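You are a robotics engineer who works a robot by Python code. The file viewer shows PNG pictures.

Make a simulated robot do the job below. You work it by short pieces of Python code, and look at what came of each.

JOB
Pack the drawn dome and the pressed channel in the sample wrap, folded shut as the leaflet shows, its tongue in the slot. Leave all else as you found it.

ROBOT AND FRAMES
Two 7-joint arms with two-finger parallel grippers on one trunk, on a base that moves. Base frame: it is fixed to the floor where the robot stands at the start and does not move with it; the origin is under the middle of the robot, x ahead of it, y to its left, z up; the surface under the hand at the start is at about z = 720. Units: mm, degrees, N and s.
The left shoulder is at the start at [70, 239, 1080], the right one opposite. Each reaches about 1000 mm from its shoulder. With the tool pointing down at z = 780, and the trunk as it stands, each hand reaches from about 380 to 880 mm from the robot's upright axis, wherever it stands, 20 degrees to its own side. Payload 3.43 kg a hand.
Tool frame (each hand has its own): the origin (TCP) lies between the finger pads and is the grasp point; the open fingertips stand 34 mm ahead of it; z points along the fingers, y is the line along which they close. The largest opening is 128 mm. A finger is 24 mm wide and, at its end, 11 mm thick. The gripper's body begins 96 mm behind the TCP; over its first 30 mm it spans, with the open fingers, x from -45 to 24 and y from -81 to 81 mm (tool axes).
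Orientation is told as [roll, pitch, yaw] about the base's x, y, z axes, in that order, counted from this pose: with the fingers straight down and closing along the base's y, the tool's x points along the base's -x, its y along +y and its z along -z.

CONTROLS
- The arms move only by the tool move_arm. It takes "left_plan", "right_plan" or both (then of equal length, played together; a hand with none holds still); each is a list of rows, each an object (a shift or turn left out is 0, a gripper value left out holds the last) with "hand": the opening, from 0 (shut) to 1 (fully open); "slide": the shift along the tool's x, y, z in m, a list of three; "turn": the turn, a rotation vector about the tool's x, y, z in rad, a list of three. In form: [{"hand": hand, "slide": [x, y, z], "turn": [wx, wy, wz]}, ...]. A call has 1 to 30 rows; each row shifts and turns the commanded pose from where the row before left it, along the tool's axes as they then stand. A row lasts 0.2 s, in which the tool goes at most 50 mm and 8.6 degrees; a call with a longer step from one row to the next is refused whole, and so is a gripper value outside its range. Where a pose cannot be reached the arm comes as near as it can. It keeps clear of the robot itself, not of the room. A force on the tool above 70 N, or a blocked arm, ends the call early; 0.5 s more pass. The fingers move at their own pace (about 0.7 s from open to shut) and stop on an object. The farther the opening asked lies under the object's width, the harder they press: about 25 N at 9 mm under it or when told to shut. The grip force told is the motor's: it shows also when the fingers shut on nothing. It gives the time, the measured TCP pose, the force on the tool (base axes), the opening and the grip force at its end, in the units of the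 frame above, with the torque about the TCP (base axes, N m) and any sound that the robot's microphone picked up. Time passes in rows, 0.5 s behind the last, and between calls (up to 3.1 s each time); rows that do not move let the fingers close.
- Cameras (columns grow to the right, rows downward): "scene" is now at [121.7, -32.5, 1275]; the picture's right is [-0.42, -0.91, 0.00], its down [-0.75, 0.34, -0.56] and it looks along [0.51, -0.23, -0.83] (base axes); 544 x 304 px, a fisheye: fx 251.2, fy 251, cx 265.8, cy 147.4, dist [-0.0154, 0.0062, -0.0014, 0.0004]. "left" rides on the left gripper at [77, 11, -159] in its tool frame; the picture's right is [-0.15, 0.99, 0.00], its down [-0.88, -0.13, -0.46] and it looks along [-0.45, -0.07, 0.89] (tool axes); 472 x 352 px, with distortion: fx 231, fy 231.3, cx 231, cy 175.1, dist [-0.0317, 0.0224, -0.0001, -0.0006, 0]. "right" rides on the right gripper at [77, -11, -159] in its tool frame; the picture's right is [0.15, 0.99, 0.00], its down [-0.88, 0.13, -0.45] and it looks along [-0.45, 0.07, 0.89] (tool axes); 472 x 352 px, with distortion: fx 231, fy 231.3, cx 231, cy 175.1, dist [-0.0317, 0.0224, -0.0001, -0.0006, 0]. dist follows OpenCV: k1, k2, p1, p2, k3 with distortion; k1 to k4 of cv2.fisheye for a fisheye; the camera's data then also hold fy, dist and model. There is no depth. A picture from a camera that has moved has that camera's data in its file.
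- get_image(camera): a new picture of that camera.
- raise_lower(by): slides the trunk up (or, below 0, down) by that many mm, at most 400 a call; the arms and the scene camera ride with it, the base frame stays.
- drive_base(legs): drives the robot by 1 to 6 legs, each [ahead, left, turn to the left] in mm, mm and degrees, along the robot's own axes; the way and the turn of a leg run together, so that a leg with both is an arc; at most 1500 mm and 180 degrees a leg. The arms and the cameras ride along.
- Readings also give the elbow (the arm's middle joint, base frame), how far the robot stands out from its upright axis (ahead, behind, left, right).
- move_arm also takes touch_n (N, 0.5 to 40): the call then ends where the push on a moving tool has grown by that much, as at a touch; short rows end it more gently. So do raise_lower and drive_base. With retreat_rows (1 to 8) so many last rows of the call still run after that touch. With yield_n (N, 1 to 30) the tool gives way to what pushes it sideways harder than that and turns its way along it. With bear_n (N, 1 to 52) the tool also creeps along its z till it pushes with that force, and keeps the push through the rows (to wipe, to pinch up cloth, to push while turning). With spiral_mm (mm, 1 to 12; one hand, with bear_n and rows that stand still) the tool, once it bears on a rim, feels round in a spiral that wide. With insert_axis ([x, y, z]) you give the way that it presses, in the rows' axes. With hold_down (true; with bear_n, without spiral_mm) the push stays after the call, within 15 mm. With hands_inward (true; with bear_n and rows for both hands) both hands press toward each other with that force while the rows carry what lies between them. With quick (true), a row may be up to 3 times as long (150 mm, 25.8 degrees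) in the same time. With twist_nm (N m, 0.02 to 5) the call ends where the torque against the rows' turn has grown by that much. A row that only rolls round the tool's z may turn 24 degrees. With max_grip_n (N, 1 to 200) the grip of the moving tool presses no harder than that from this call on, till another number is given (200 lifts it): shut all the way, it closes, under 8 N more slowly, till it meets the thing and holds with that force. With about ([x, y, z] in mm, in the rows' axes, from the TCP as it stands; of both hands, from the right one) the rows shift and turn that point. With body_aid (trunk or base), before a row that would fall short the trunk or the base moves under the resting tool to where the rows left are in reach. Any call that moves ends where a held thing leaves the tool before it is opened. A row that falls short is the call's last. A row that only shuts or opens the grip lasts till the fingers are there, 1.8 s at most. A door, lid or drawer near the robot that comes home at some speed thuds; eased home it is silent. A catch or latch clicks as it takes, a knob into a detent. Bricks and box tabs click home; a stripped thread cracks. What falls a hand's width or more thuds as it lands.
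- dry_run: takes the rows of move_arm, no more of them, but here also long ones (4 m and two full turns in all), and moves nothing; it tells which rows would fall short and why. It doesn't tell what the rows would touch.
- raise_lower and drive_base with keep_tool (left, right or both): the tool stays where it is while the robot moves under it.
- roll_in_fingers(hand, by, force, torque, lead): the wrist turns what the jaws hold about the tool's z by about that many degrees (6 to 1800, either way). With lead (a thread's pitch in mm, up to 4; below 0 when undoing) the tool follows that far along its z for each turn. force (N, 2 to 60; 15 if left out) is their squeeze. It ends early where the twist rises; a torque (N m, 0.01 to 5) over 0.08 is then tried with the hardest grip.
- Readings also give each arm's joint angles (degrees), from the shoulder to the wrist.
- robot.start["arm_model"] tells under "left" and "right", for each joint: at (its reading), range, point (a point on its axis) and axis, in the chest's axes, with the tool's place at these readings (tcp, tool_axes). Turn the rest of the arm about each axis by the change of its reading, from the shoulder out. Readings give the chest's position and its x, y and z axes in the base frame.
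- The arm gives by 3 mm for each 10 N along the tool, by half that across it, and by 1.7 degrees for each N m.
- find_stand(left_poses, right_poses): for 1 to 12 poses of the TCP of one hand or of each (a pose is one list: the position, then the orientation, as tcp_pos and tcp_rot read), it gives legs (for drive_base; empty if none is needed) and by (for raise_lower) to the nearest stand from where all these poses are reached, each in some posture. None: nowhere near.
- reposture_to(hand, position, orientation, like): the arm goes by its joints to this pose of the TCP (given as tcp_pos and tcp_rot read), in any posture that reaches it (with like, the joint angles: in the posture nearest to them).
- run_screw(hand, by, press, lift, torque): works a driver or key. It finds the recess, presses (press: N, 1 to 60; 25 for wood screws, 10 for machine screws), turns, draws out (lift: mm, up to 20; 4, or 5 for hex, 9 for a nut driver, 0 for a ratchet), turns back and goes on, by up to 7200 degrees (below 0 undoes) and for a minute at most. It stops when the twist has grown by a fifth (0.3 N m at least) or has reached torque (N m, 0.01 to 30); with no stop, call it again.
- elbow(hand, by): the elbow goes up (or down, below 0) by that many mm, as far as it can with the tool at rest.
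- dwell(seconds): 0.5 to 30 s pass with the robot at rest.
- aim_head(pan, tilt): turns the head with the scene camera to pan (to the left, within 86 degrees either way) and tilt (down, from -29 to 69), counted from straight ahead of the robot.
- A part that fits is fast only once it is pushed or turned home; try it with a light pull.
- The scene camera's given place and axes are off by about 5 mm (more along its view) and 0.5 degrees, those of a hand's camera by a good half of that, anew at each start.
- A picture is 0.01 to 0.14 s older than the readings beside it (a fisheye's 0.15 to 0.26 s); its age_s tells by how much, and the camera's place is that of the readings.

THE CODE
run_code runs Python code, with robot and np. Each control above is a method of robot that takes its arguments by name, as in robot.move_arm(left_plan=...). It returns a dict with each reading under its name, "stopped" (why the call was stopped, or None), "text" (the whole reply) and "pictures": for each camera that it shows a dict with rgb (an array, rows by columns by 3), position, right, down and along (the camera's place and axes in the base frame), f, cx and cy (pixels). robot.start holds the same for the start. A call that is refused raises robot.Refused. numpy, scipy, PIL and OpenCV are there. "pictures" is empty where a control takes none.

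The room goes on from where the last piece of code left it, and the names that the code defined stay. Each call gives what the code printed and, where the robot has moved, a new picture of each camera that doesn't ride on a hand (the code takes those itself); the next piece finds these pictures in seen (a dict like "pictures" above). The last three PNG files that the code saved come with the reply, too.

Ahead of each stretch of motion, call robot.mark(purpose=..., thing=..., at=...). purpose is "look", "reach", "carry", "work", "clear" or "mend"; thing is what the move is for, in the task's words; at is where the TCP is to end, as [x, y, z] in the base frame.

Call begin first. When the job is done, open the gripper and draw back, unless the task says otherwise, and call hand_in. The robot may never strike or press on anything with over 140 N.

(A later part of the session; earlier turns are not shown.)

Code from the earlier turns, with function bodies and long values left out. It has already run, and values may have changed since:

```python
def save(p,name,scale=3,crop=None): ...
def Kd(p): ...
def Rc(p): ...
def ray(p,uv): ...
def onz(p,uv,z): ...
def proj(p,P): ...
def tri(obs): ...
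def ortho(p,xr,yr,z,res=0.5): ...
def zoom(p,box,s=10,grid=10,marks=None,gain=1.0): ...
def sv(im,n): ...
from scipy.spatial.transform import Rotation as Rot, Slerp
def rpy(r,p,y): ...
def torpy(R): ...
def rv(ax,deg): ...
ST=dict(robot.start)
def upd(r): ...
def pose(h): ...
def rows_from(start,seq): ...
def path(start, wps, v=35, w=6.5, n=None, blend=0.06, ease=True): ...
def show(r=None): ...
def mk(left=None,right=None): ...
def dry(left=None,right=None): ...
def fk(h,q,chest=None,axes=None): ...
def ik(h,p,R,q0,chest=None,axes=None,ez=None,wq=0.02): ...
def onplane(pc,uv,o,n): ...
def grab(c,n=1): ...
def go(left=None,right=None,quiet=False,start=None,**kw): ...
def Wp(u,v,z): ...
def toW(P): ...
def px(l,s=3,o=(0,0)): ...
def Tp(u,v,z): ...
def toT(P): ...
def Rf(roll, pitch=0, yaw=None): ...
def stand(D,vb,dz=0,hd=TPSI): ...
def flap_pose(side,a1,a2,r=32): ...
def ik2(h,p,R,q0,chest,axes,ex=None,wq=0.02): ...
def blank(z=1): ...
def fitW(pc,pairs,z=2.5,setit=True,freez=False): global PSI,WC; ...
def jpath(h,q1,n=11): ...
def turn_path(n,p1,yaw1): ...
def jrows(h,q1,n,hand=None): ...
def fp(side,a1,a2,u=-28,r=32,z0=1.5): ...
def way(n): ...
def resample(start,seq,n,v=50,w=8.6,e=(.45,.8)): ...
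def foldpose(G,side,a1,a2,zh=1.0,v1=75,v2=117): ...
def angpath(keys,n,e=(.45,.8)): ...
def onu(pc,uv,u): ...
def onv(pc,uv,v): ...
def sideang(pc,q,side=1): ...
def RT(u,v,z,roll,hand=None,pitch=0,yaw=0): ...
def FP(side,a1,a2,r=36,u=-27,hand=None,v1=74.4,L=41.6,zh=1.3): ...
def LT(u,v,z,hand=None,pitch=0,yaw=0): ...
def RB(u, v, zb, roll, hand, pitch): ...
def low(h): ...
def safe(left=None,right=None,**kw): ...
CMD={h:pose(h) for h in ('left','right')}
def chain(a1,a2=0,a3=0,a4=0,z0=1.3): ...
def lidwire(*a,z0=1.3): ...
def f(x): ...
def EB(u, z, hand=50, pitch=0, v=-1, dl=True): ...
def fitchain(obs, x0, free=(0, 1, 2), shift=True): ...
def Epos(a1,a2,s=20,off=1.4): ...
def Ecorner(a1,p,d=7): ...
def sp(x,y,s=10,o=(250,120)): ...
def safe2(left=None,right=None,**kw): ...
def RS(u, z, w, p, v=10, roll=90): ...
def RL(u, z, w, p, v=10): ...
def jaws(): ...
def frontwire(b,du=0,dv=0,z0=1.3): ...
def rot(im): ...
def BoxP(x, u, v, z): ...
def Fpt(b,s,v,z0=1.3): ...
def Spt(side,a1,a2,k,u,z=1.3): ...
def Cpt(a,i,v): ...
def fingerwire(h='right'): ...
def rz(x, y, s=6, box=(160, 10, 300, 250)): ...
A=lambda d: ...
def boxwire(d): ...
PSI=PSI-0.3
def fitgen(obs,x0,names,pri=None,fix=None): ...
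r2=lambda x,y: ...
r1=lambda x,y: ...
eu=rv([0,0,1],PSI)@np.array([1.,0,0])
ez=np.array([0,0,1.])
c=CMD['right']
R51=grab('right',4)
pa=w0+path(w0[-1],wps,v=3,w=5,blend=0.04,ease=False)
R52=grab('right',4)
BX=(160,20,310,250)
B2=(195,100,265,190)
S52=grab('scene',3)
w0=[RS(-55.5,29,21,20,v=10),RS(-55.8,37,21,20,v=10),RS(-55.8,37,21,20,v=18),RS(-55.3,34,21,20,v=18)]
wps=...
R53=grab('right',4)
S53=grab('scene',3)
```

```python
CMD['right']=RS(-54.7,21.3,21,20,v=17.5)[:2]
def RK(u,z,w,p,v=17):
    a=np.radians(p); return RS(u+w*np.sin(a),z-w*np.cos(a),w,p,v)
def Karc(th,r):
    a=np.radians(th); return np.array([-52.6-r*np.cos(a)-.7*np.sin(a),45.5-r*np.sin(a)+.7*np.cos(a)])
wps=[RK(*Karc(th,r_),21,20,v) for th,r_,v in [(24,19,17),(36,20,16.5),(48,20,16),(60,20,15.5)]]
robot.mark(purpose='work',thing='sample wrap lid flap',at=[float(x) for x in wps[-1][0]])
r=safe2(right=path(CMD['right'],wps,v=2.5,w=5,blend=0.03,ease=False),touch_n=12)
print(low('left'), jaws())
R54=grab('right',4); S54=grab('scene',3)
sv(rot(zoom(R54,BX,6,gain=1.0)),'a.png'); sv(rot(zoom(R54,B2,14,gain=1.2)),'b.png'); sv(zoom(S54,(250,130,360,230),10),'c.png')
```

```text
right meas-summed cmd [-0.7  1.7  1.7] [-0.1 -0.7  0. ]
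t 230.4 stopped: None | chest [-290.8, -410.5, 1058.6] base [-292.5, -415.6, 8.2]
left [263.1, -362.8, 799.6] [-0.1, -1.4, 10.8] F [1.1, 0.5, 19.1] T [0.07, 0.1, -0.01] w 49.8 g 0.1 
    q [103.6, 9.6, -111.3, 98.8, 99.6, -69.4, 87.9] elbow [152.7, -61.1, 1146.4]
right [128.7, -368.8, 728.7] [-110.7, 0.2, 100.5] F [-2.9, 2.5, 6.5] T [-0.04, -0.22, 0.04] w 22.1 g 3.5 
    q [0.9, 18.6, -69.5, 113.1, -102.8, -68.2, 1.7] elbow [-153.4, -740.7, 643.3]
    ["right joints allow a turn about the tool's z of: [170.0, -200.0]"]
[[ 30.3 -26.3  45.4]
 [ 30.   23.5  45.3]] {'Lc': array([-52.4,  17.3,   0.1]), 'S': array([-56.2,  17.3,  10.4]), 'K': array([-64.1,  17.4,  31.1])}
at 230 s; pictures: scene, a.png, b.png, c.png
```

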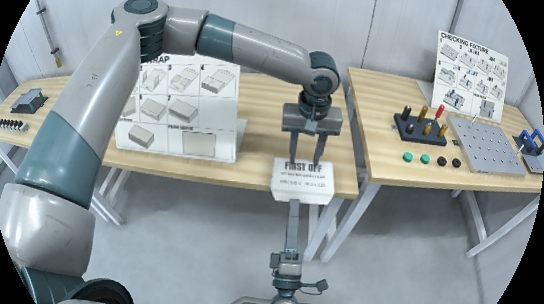

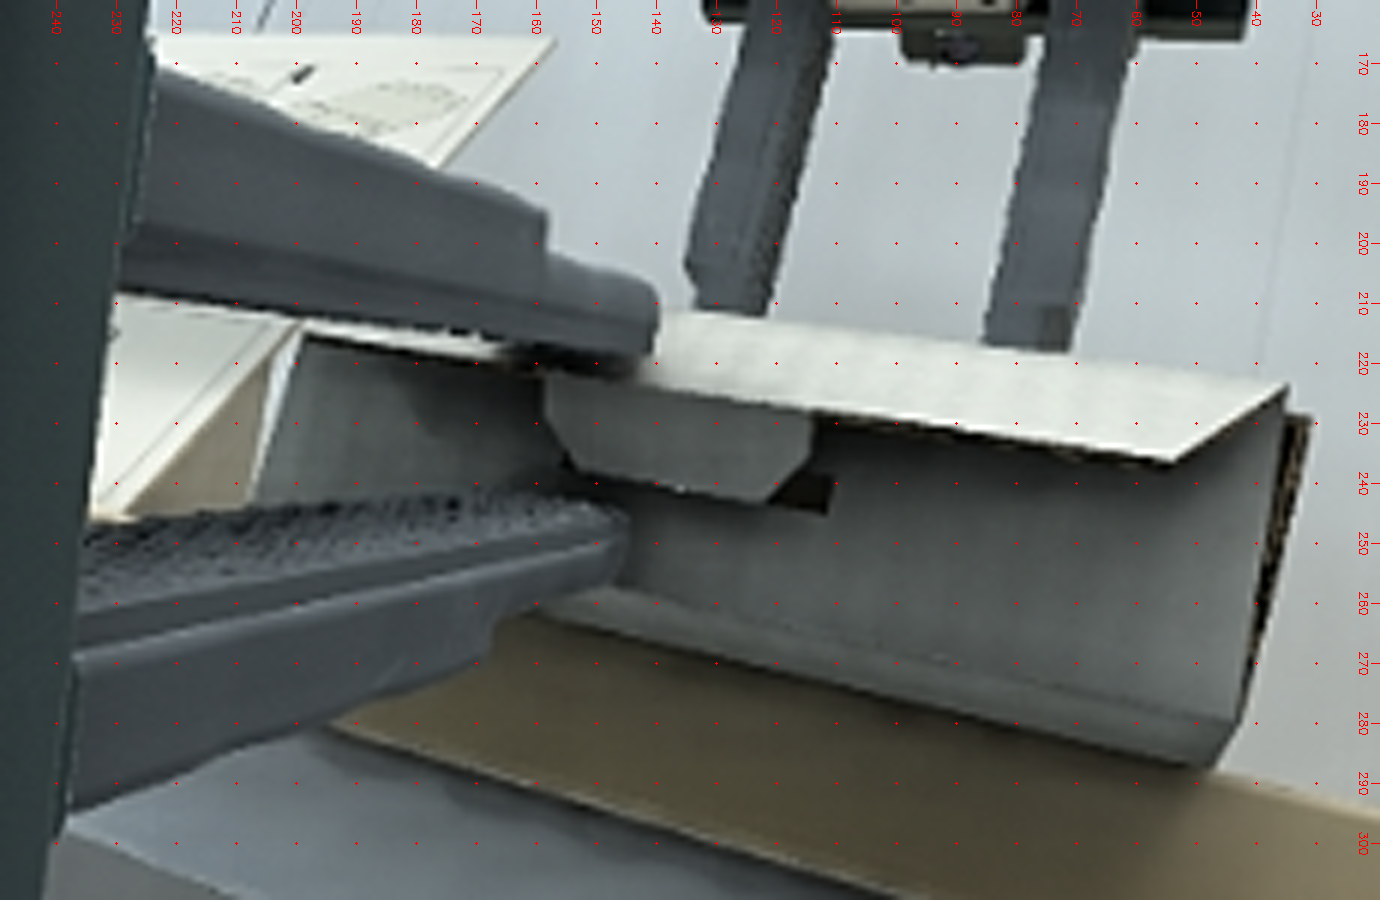

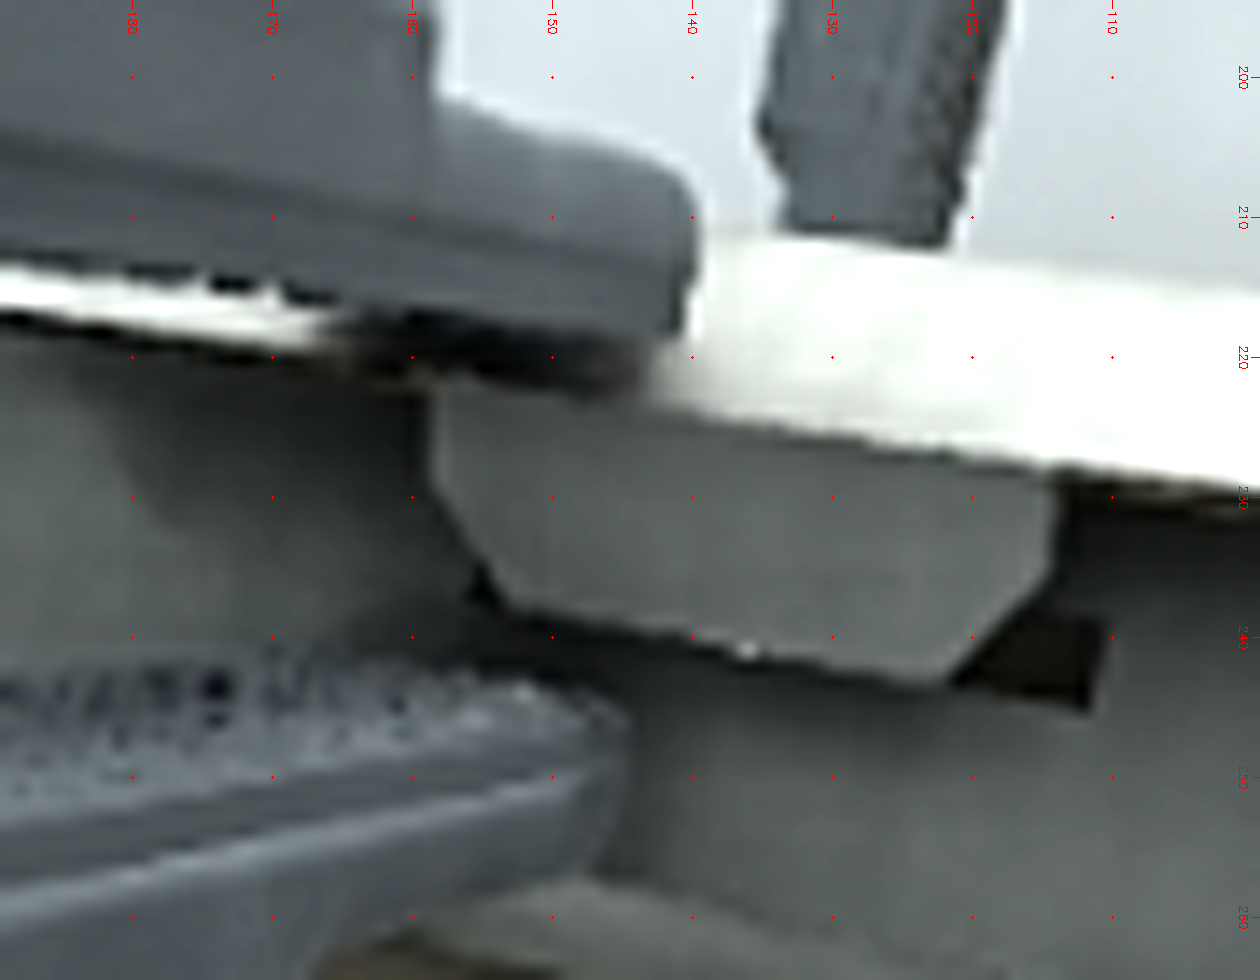

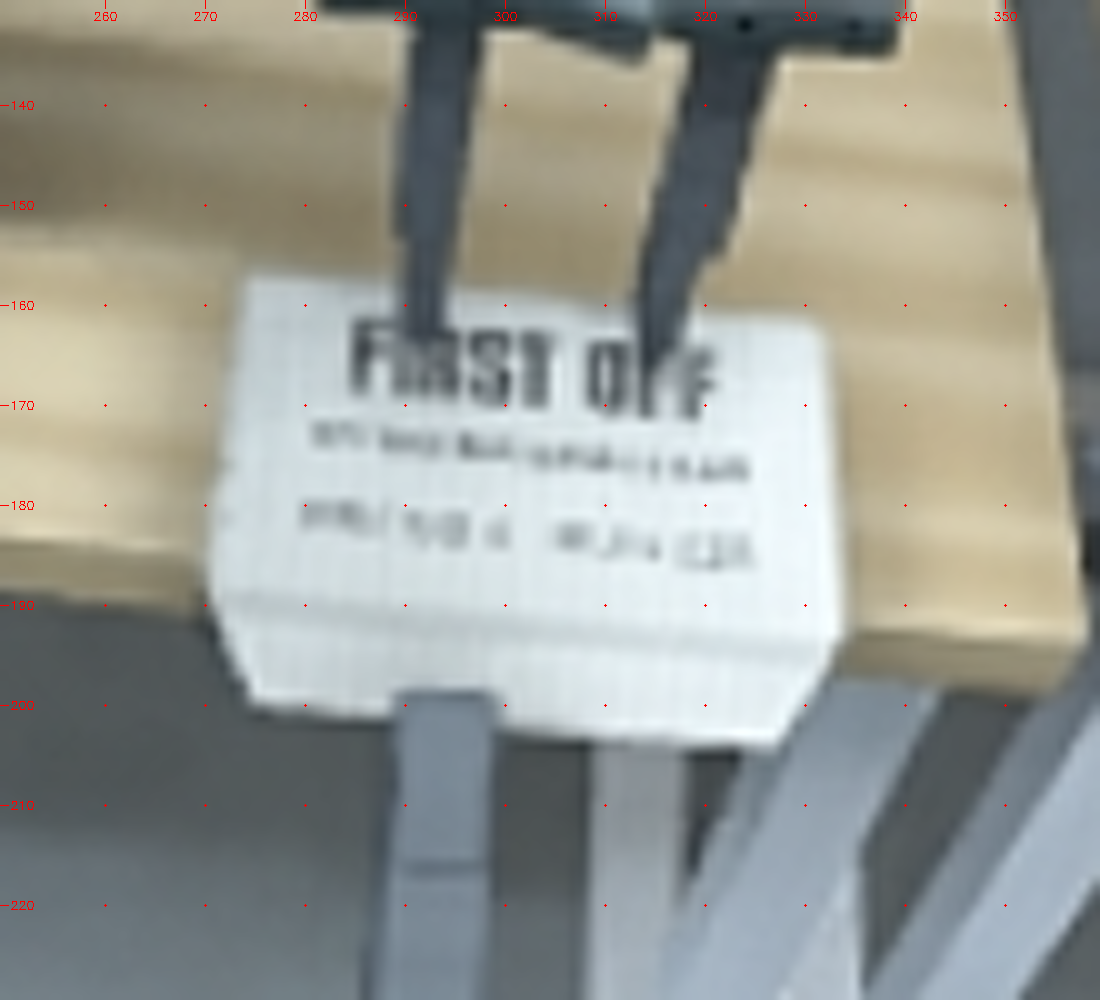

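```python
r2=lambda x,y:rz(x,y,14,B2); r1=lambda x,y:rz(x,y,6,BX)
obs=[(R54,r1(1238,722),lambda d:Fpt(d['b'],0,-75)),(R54,r2(1107,620),lambda d:Fpt(d['b'],22.6,-21)),(R54,r2(1089,714),lambda d:Fpt(d['b'],16.7,-21)),
(R54,r1(1289,386),lambda d:Cpt(A(d),2,-75.5)),(R54,r1(1177,463),lambda d:Cpt(A(d),3,-64)),(R54,r2(1062,478),lambda d:Cpt(A(d),3,-20)),(R54,r2(432,382),lambda d:Cpt(A(d),3,20)),(R54,r2(947,678),lambda d:Cpt(A(d),4,-d['tw'])),(R54,r2(510,598),lambda d:Cpt(A(d),4,d['tw']))]
D=fitgen(obs,[0,0,0,88,90,50,70,14],['du','dv','dz','b','a2','a3','a4','tw'],pri={'du':(0,.7),'tw':(14,1),'b':(88,2)},fix=dict(a1=90))
sv(rot(zoom(R54,B2,14,gain=1.2,marks=boxwire(D)+fingerwire())),'b.png')
obs=[(R53,r1(1233,811),lambda d:Fpt(d['b'],0,-75)),(R53,r2(1071,788),lambda d:Fpt(d['b'],22.6,-21)),(R53,r2(1052,876),lambda d:Fpt(d['b'],16.7,-21)),
(R53,r1(1284,462),lambda d:Cpt(A(d),2,-75.5)),(R53,r2(1040,424),lambda d:Cpt(A(d),3,-20)),(R53,r2(886,646),lambda d:Cpt(A(d),4,-d['tw'])),(R53,r2(426,570),lambda d:Cpt(A(d),4,d['tw']))]
D53=fitgen(obs,[0,0,0,88,90,22,70,14],['du','dv','dz','b','a2','a3','a4','tw'],pri={'du':(0,.7),'tw':(14,1),'b':(90,2)},fix=dict(a1=90))
```

```text
{'du': '-0.1±0.4', 'dv': '0.8±0.2', 'dz': '-0.1±0.3', 'b': '87.8±1.2', 'a2': '89.7±0.3', 'a3': '49.2±1.5', 'a4': '83.0±3.6', 'tw': '14.2±0.3'}
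res [[-0.2, 0.7], [0.2, -0.2], [-0.0, -0.0], [0.0, -0.0], [0.3, -0.3], [-0.5, -0.0], [-0.2, 0.2], [0.1, -0.2], [0.4, -0.3]]
chain [[49.9, 1.2], [49.9, 45.1], [-52.7, 45.7], [-69.1, 26.9], [-59.5, 16.1]]
{'du': '-0.1±0.4', 'dv': '0.9±0.2', 'dz': '0.1±0.3', 'b': '89.7±1.2', 'a2': '89.8±0.3', 'a3': '17.9±1.5', 'a4': '80.0±5.3', 'tw': '13.9±0.3'}
res [[-0.3, 0.7], [-0.0, -0.4], [0.4, -0.2], [0.0, -0.2], [-0.6, -0.4], [0.4, 0.2], [0.2, 0.2]]
chain [[49.9, 1.4], [49.9, 45.3], [-52.7, 45.6], [-76.5, 38.0], [-74.5, 23.7]]
at 230 s; pictures: b.png
```

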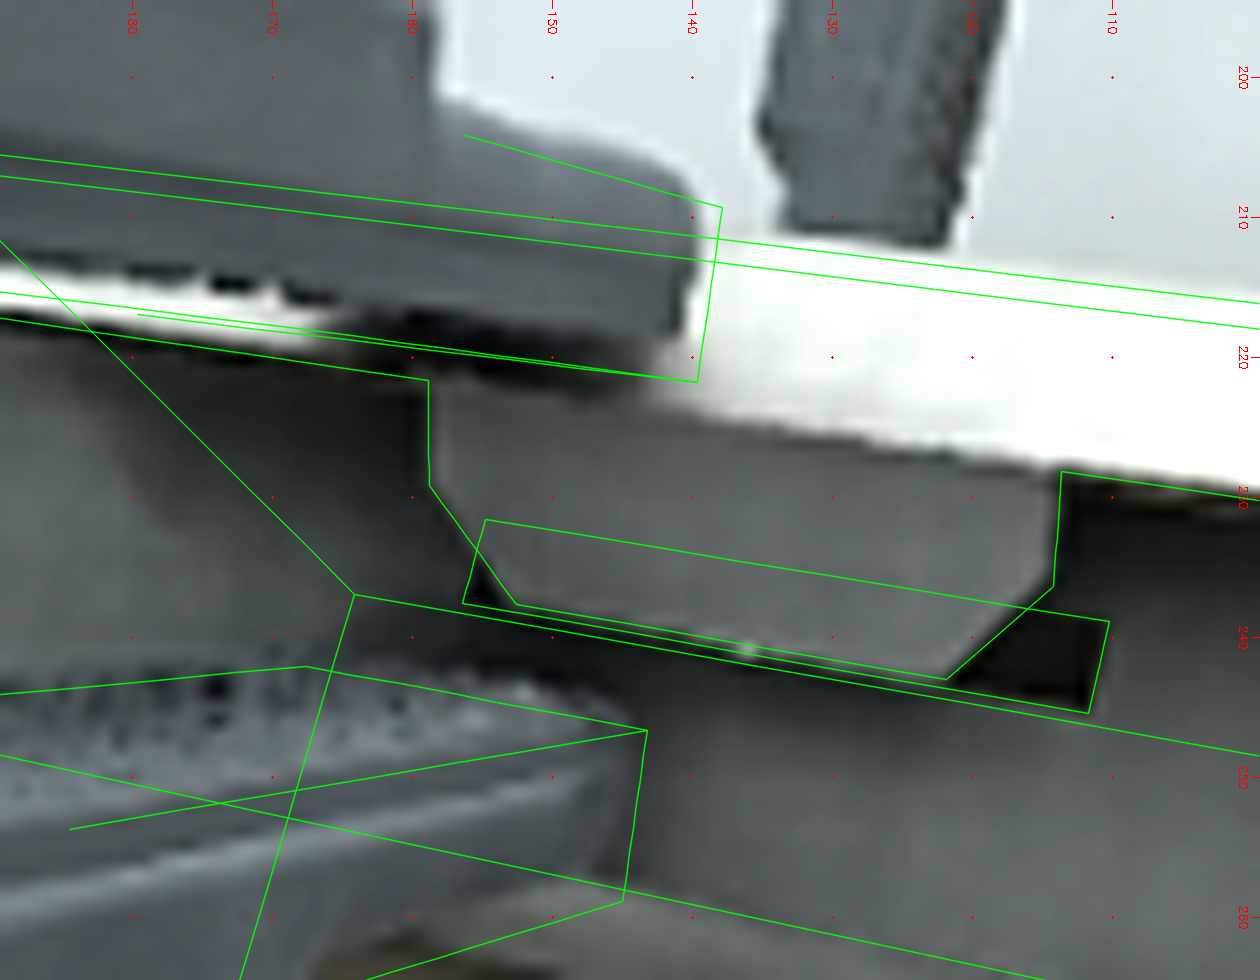

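```python
L54=grab('left',3); sv(zoom(L54,(130,110,340,200),7,gain=0.85),'d.png')
def leftrock(deg,n=4,F=20):
    p,R=pose('left'); C=p+R@np.array([-8.,0,34]); ax=rv([0,0,1],PSI)@np.array([0,1.,0]); pa=[]
    for k in range(1,n+1):
        Q=Rot.from_rotvec(ax*np.radians(deg*k/n)).as_matrix(); pa.append((C+Q@(p-C),Q@R,None))
    robot.mark(purpose='work',thing='sample wrap lid',at=[float(x) for x in pa[-1][0]])
    return safe(left=pa,bear_n=F,hold_down=True,quiet=True)
r=leftrock(4.9); print(low('left'),ST['left_tcp_rot'],ST['left_force'],ST['right_force'],ST['stopped'])
def KT(th,r_,lift,p,v=16,w=21):   # the true upper fingertip edge on the flap
    k=Karc(th,r_)+[0,lift]; a=np.radians(p); k=k-2.6*np.array([-np.sin(a),np.cos(a)])
    return RK(k[0]+1.0,k[1],w,p,v)
wps=[KT(55,18,1,15),KT(58,18,7.5,8)]
robot.mark(purpose='work',thing='sample wrap lid flap',at=[float(x) for x in wps[-1][0]])
r=safe2(right=path(CMD['right'],wps,v=2.5,w=2.2,blend=0.05,ease=False),touch_n=14)
print(low('left'), jaws())
R55=grab('right',4); L55=grab('left',3)
sv(rot(zoom(R55,BX,6,gain=1.0)),'a.png'); sv(rot(zoom(R55,B2,14,gain=1.3)),'b.png'); sv(np.vstack([zoom(L54,(130,110,340,190),7,gain=0.85),zoom(L55,(130,110,340,190),7,gain=0.85)]),'d.png')
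```

```text
[[ 31.8 -26.8  46.5]
 [ 31.4  23.   46.5]] [-0.1, 2.7, 11.0] [0.7, 0.2, 22.2] [-1.7, 0.9, 5.6] None
right meas-summed cmd [-1.4 -0.2 -0.2] [-0.1 -0.   0. ]
t 233.4 stopped: None | chest [-290.6, -410.7, 1058.6] base [-292.4, -415.7, 8.2]
left [265.9, -362.5, 801.3] [-0.1, 2.6, 11.0] F [2.9, 0.5, 18.5] T [0.14, -0.19, -0.05] w 49.8 g 0.1 
    q [102.2, 9.7, -110.0, 95.0, 103.8, -71.6, 83.3] elbow [154.4, -62.4, 1136.8]
right [125.9, -370.6, 740.2] [-98.0, 0.1, 100.5] F [-3.9, -0.8, 2.6] T [-0.01, -0.12, -0.01] w 21.3 g 1.2 
    q [-2.7, 17.0, -66.5, 123.9, -86.8, -65.3, -15.3] elbow [-182.6, -733.2, 641.7]
    ["right joints allow a turn about the tool's z of: [180.0, -160.0]"]
[[ 30.8 -26.5  47.9]
 [ 30.3  23.3  47.8]] {'Lc': array([-58.4,  16. ,   3.5]), 'S': array([-59.9,  16. ,  14.4]), 'K': array([-62.8,  16.1,  35.5])}
at 233 s; pictures: scene, a.png, b.png, d.png
```

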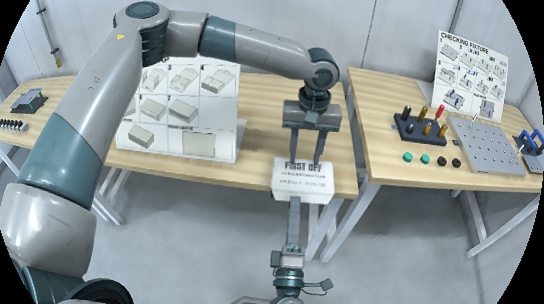

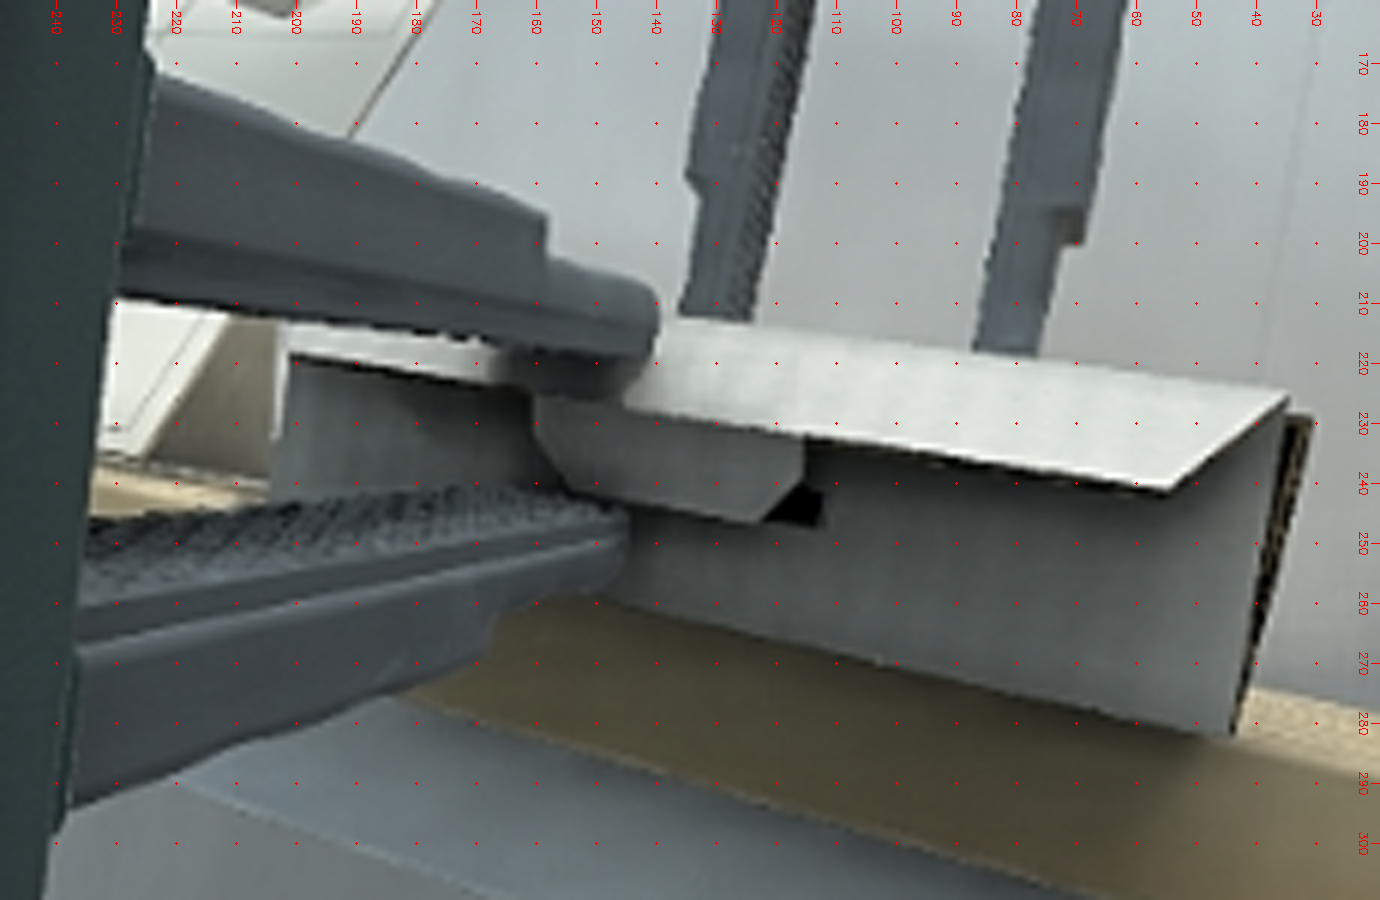

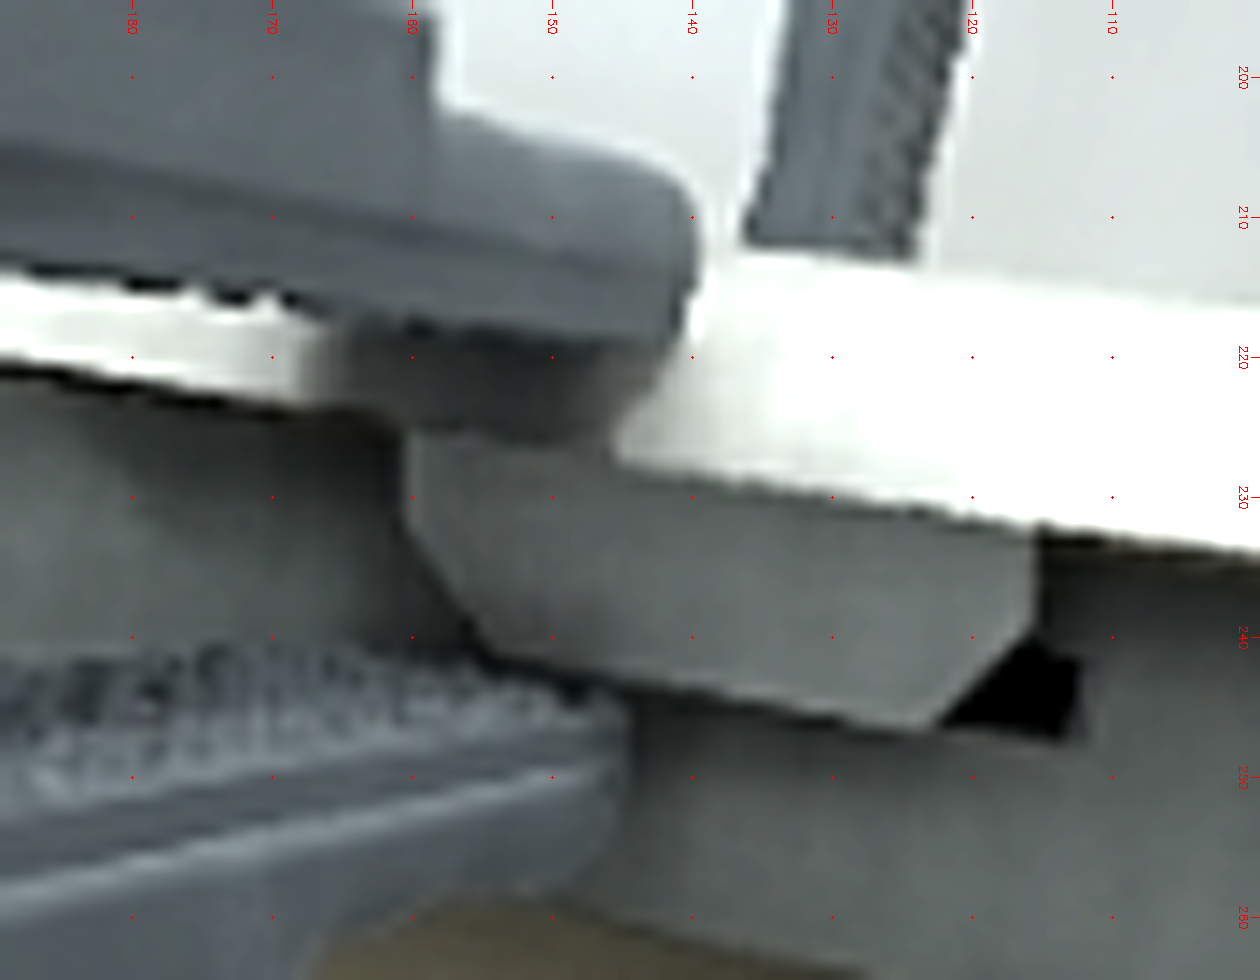

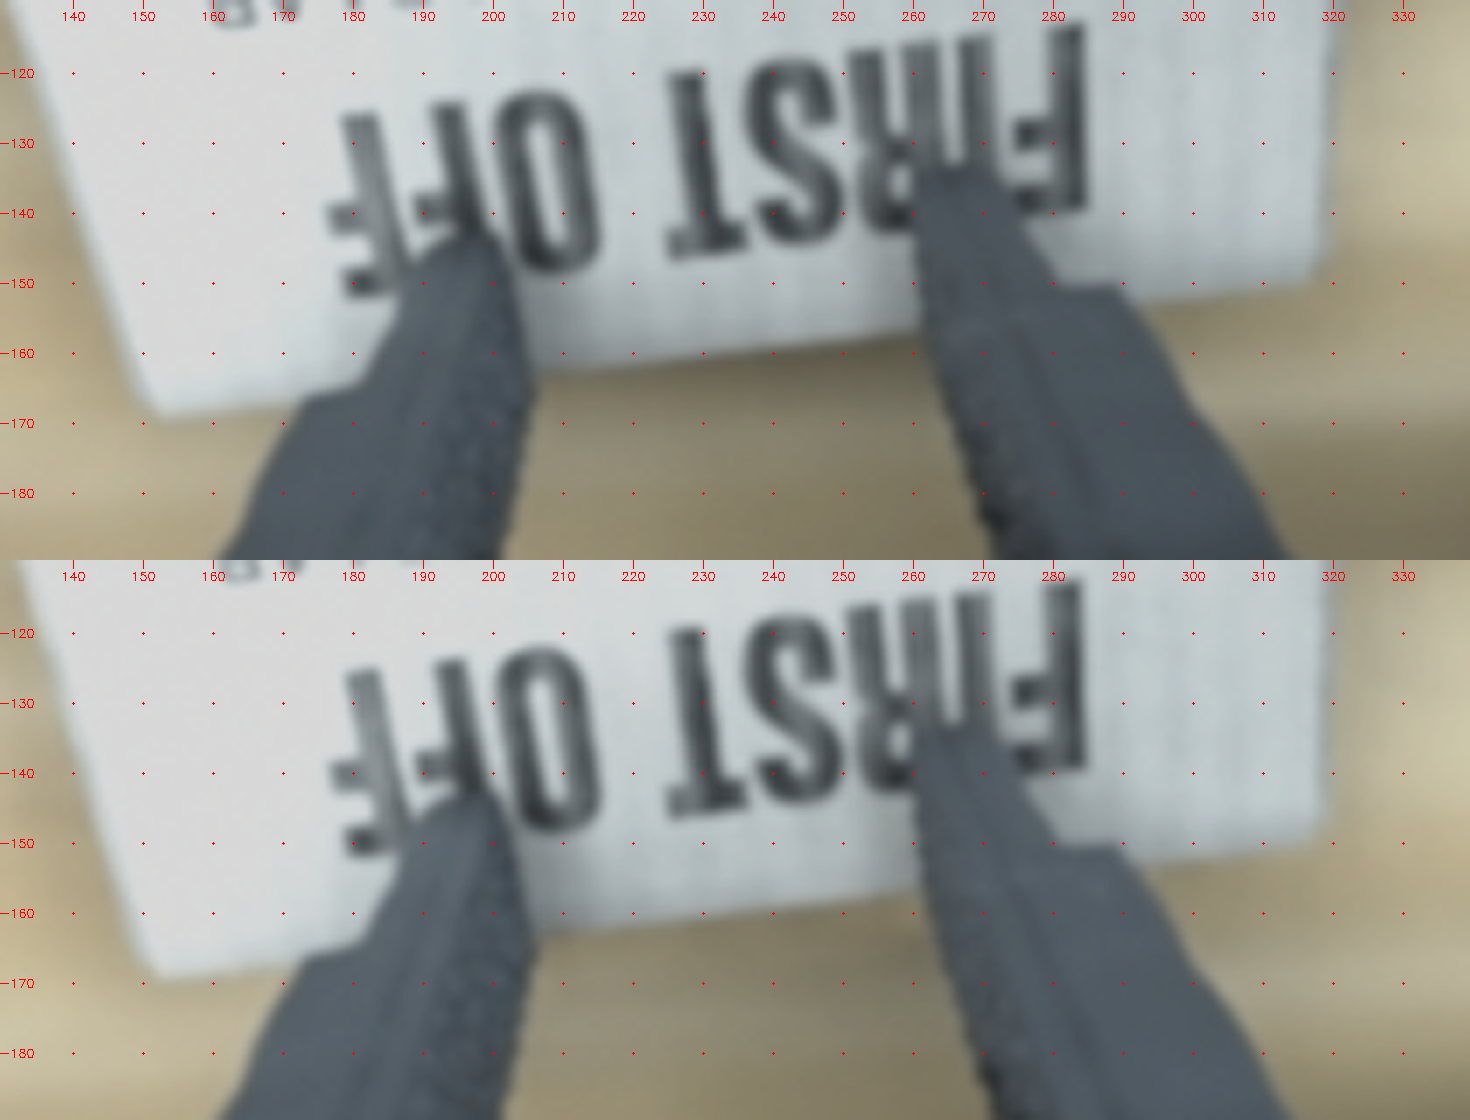

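```python
obs=[(R55,r1(1231,738),lambda d:Fpt(d['b'],0,-75)),(R55,r2(1082,660),lambda d:Fpt(d['b'],22.6,-21)),(R55,r2(1070,746),lambda d:Fpt(d['b'],16.7,-21)),
(R55,r1(1291,398),lambda d:Cpt(A(d),2,-75.5)),(R55,r1(1170,492),lambda d:Cpt(A(d),3,-64)),(R55,r2(1038,532),lambda d:Cpt(A(d),3,-20)),(R55,r2(404,425),lambda d:Cpt(A(d),3,20)),(R55,r2(932,728),lambda d:Cpt(A(d),4,-d['tw'])),(R55,r2(498,648),lambda d:Cpt(A(d),4,d['tw']))]
D=fitgen(obs,[0,0,0,88,90,50,70,14],['du','dv','dz','b','a2','a3','a4','tw'],pri={'du':(0,.7),'tw':(14,1),'b':(87,2)},fix=dict(a1=90))
sv(rot(zoom(R55,B2,14,gain=1.2,marks=boxwire(D)+fingerwire())),'b.png')
```

```text
{'du': '0.2±0.4', 'dv': '0.1±0.2', 'dz': '-0.6±0.3', 'b': '86.4±1.2', 'a2': '89.8±0.3', 'a3': '41.7±1.6', 'a4': '86.0±2.9', 'tw': '14.0±0.3'}
res [[0.1, 0.5], [-0.2, -1.1], [0.4, -0.8], [-0.6, 0.1], [0.2, -0.7], [-0.1, 0.4], [0.6, 1.2], [-0.3, 0.3], [-0.2, 0.4]]
chain [[50.2, 0.7], [50.2, 44.6], [-52.4, 44.9], [-71.1, 28.4], [-62.3, 16.9]]
at 233 s; pictures: b.png
```

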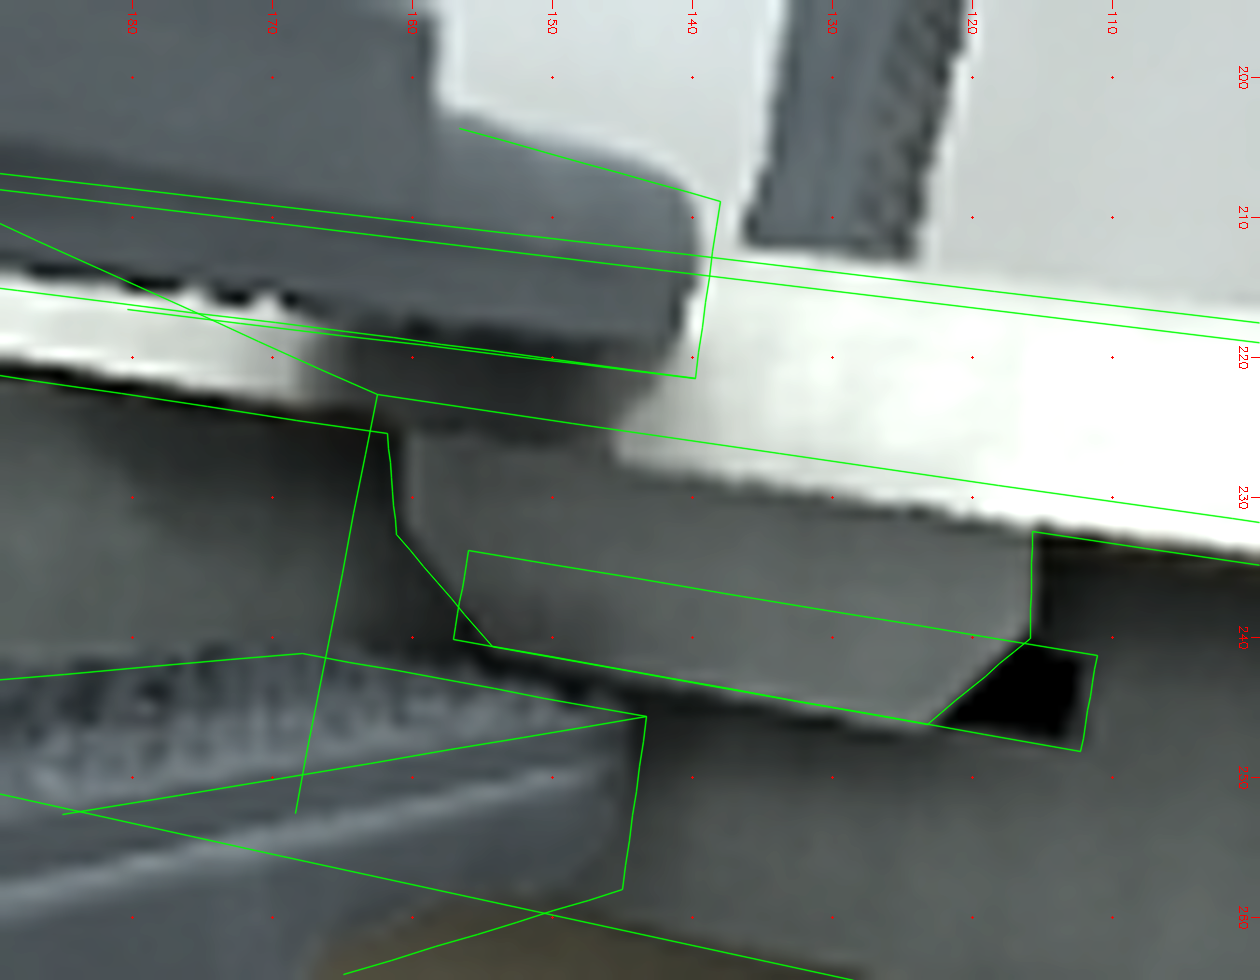

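```python
c=CMD['right']
def rel(steps,c=None):
    c=c or CMD['right']; return [(c[0]+eu*a+ez*b,c[1],w) for a,b,w in steps]
pa=rel([(0.5,-2,None),(1.2,-4,None),(1.2,-4,None),(1.3,-2.5,15.5),(1.4,-1,15.5),(1.5,0.6,15.5),(1.5,0.8,10.5)])
robot.mark(purpose='work',thing='sample wrap tongue',at=[float(x) for x in pa[-1][0]])
r=safe2(right=pa)
print(low('left'), jaws())
R56=grab('right',4)
sv(rot(zoom(R56,BX,6,gain=1.0)),'a.png'); sv(rot(zoom(R56,B2,14,gain=1.5)),'b.png')
```

```text
right meas-summed cmd [-0.2  1.8  0.3] [ 0.1 -0.3 -0.4]
t 235.5 stopped: None | chest [-290.6, -410.7, 1058.7] base [-292.4, -415.6, 8.2]
left [266.1, -362.4, 801.3] [0.0, 2.7, 10.9] F [2.8, 1.5, 18.7] T [0.2, -0.2, -0.1] w 49.8 g 0.1 
    q [102.2, 9.7, -110.0, 95.0, 103.7, -71.6, 83.2] elbow [154.4, -62.4, 1136.8]
right [128.6, -368.3, 741.5] [-98.3, 0.0, 100.1] F [-3.0, -0.4, 3.1] T [0.01, -0.12, -0.01] w 11.5 g 3.1 
    q [-2.7, 16.7, -66.3, 123.7, -87.1, -65.3, -15.3] elbow [-181.5, -733.0, 638.4]
    ["right joints allow a turn about the tool's z of: [180.0, -160.0]"]
[[ 30.9 -26.4  47.9]
 [ 30.5  23.4  47.9]] {'Lc': array([-55.9,  17.6,   9.8]), 'S': array([-57.5,  17.6,  20.7]), 'K': array([-59.1,  17.6,  32.1])}
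at 236 s; pictures: scene, a.png, b.png
```

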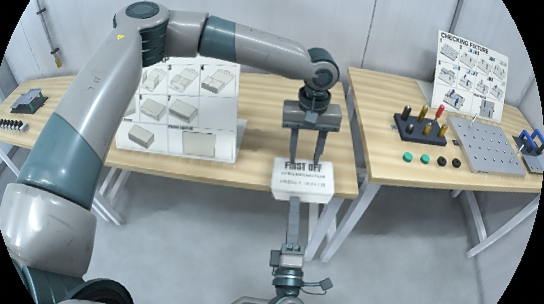

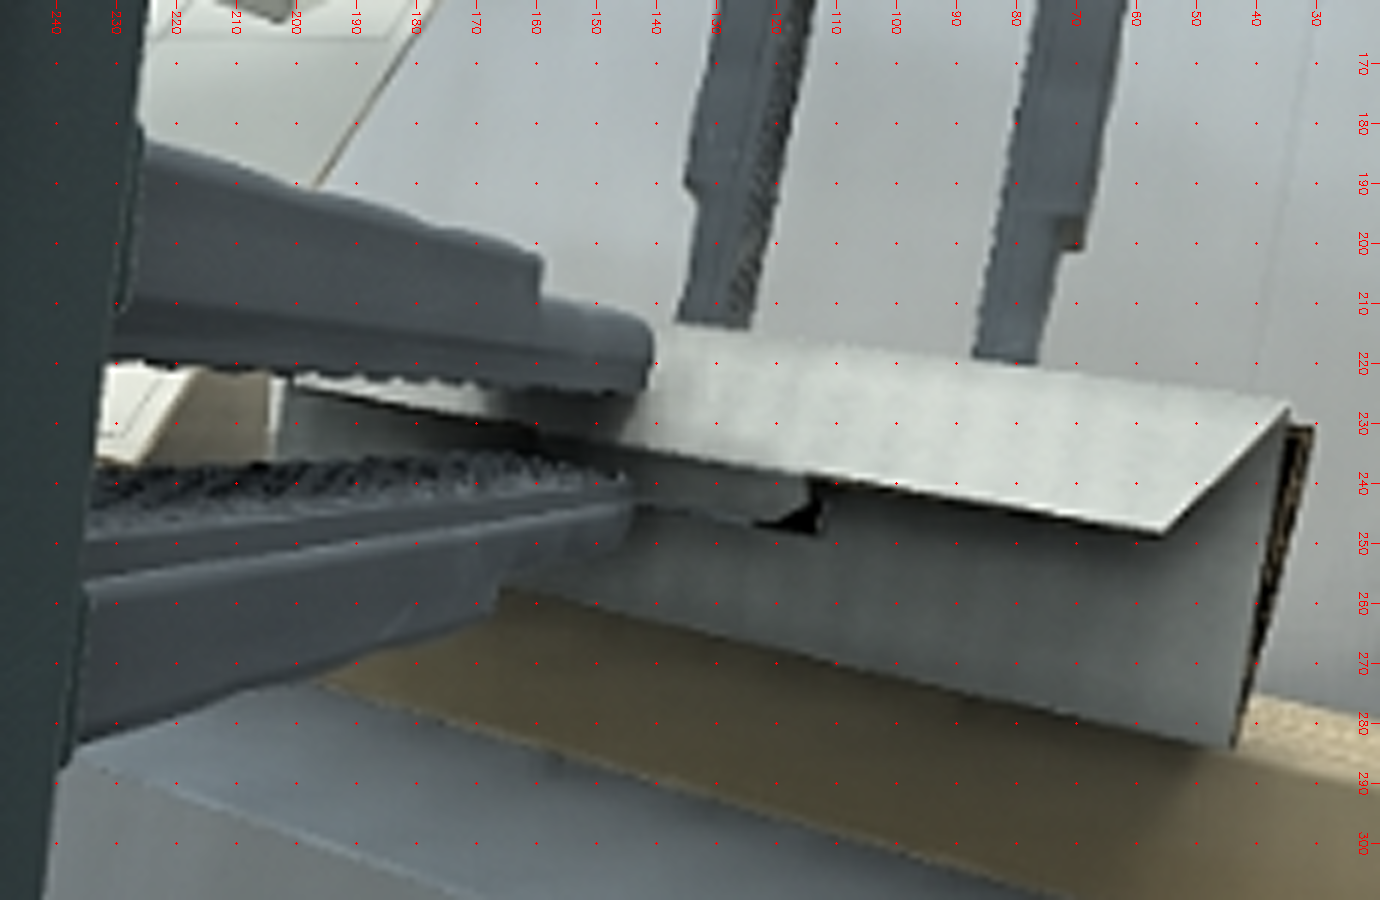

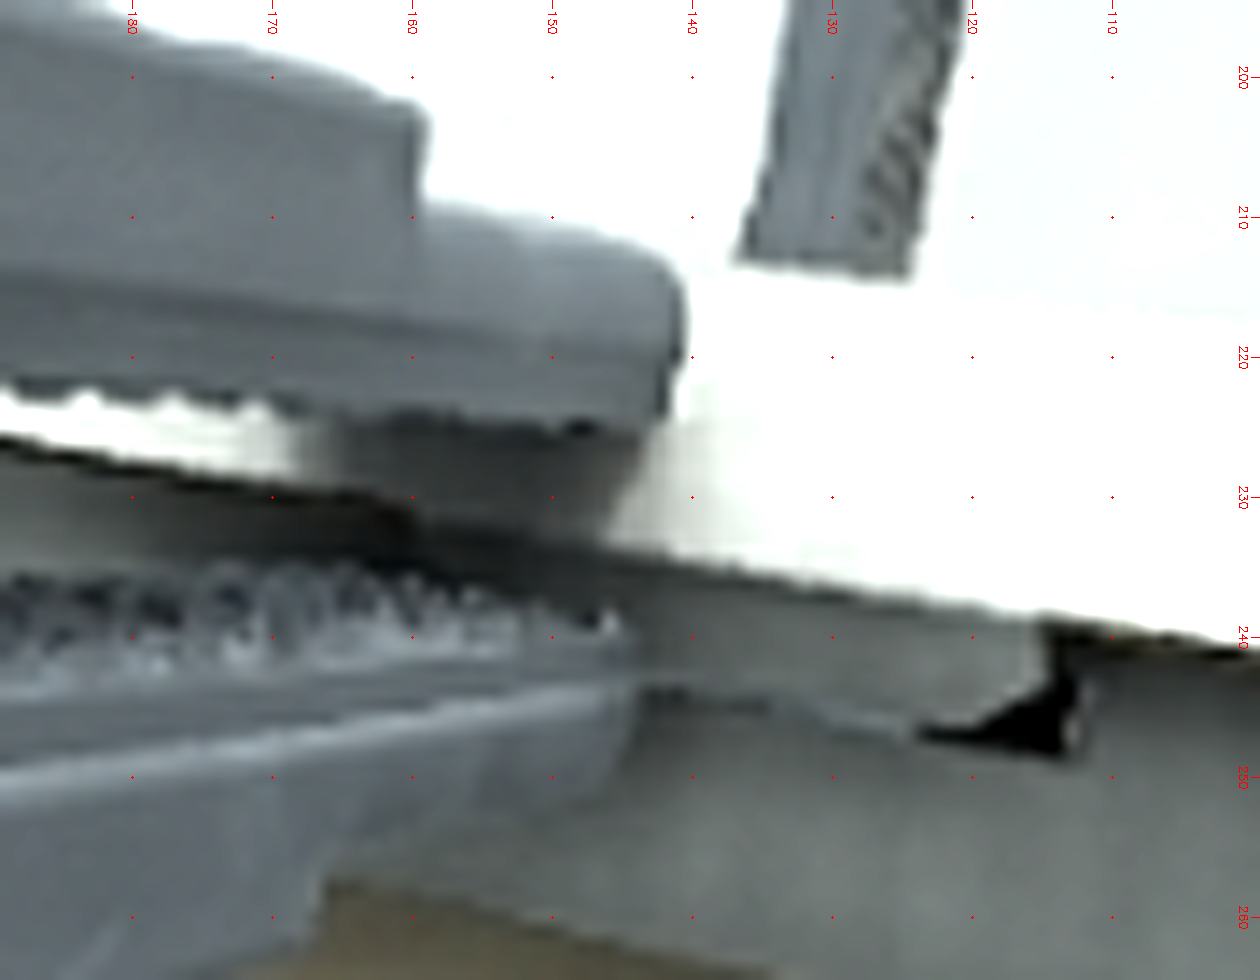

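```python
R56=grab('right',8); B3=(226,104,256,150)
sv(rot(zoom(R56,B3,28,gain=2.0,grid=5)),'a.png')
obs=[(R56,r1(1233,750),lambda d:Fpt(d['b'],0,-75)),(R56,r2(1078,762),lambda d:Fpt(d['b'],16.7,-21)),
(R56,r1(1291,408),lambda d:Cpt(A(d),2,-75.5)),(R56,r1(1163,534),lambda d:Cpt(A(d),3,-64)),(R56,r2(1040,624),lambda d:Cpt(A(d),3,-20)),(R56,r2(420,517),lambda d:Cpt(A(d),3,20)),(R56,r2(975,717),lambda d:Cpt(A(d),4,-14.1))]
D=fitgen(obs,[0,0,0,88,90,55,100],['du','dv','dz','b','a2','a3','a4'],pri={'du':(0,.7),'b':(87,2)},fix=dict(a1=90))
sv(rot(zoom(R56,B3,28,gain=2.0,grid=5,marks=boxwire(D)[:3]+fingerwire())),'b.png')
```

```text
{'du': '0.4±0.4', 'dv': '0.2±0.2', 'dz': '-0.1±0.3', 'b': '86.9±1.2', 'a2': '89.9±0.3', 'a3': '54.9±1.9', 'a4': '104.3±2.8'}
res [[-0.3, 0.3], [0.4, -0.3], [-0.8, -0.4], [0.6, -1.3], [0.0, 0.2], [0.2, 1.5], [-0.1, 0.4]]
chain [[50.4, 1.2], [50.4, 45.1], [-52.2, 45.3], [-66.6, 24.8], [-53.1, 19.7]]
at 236 s; pictures: a.png, b.png
```

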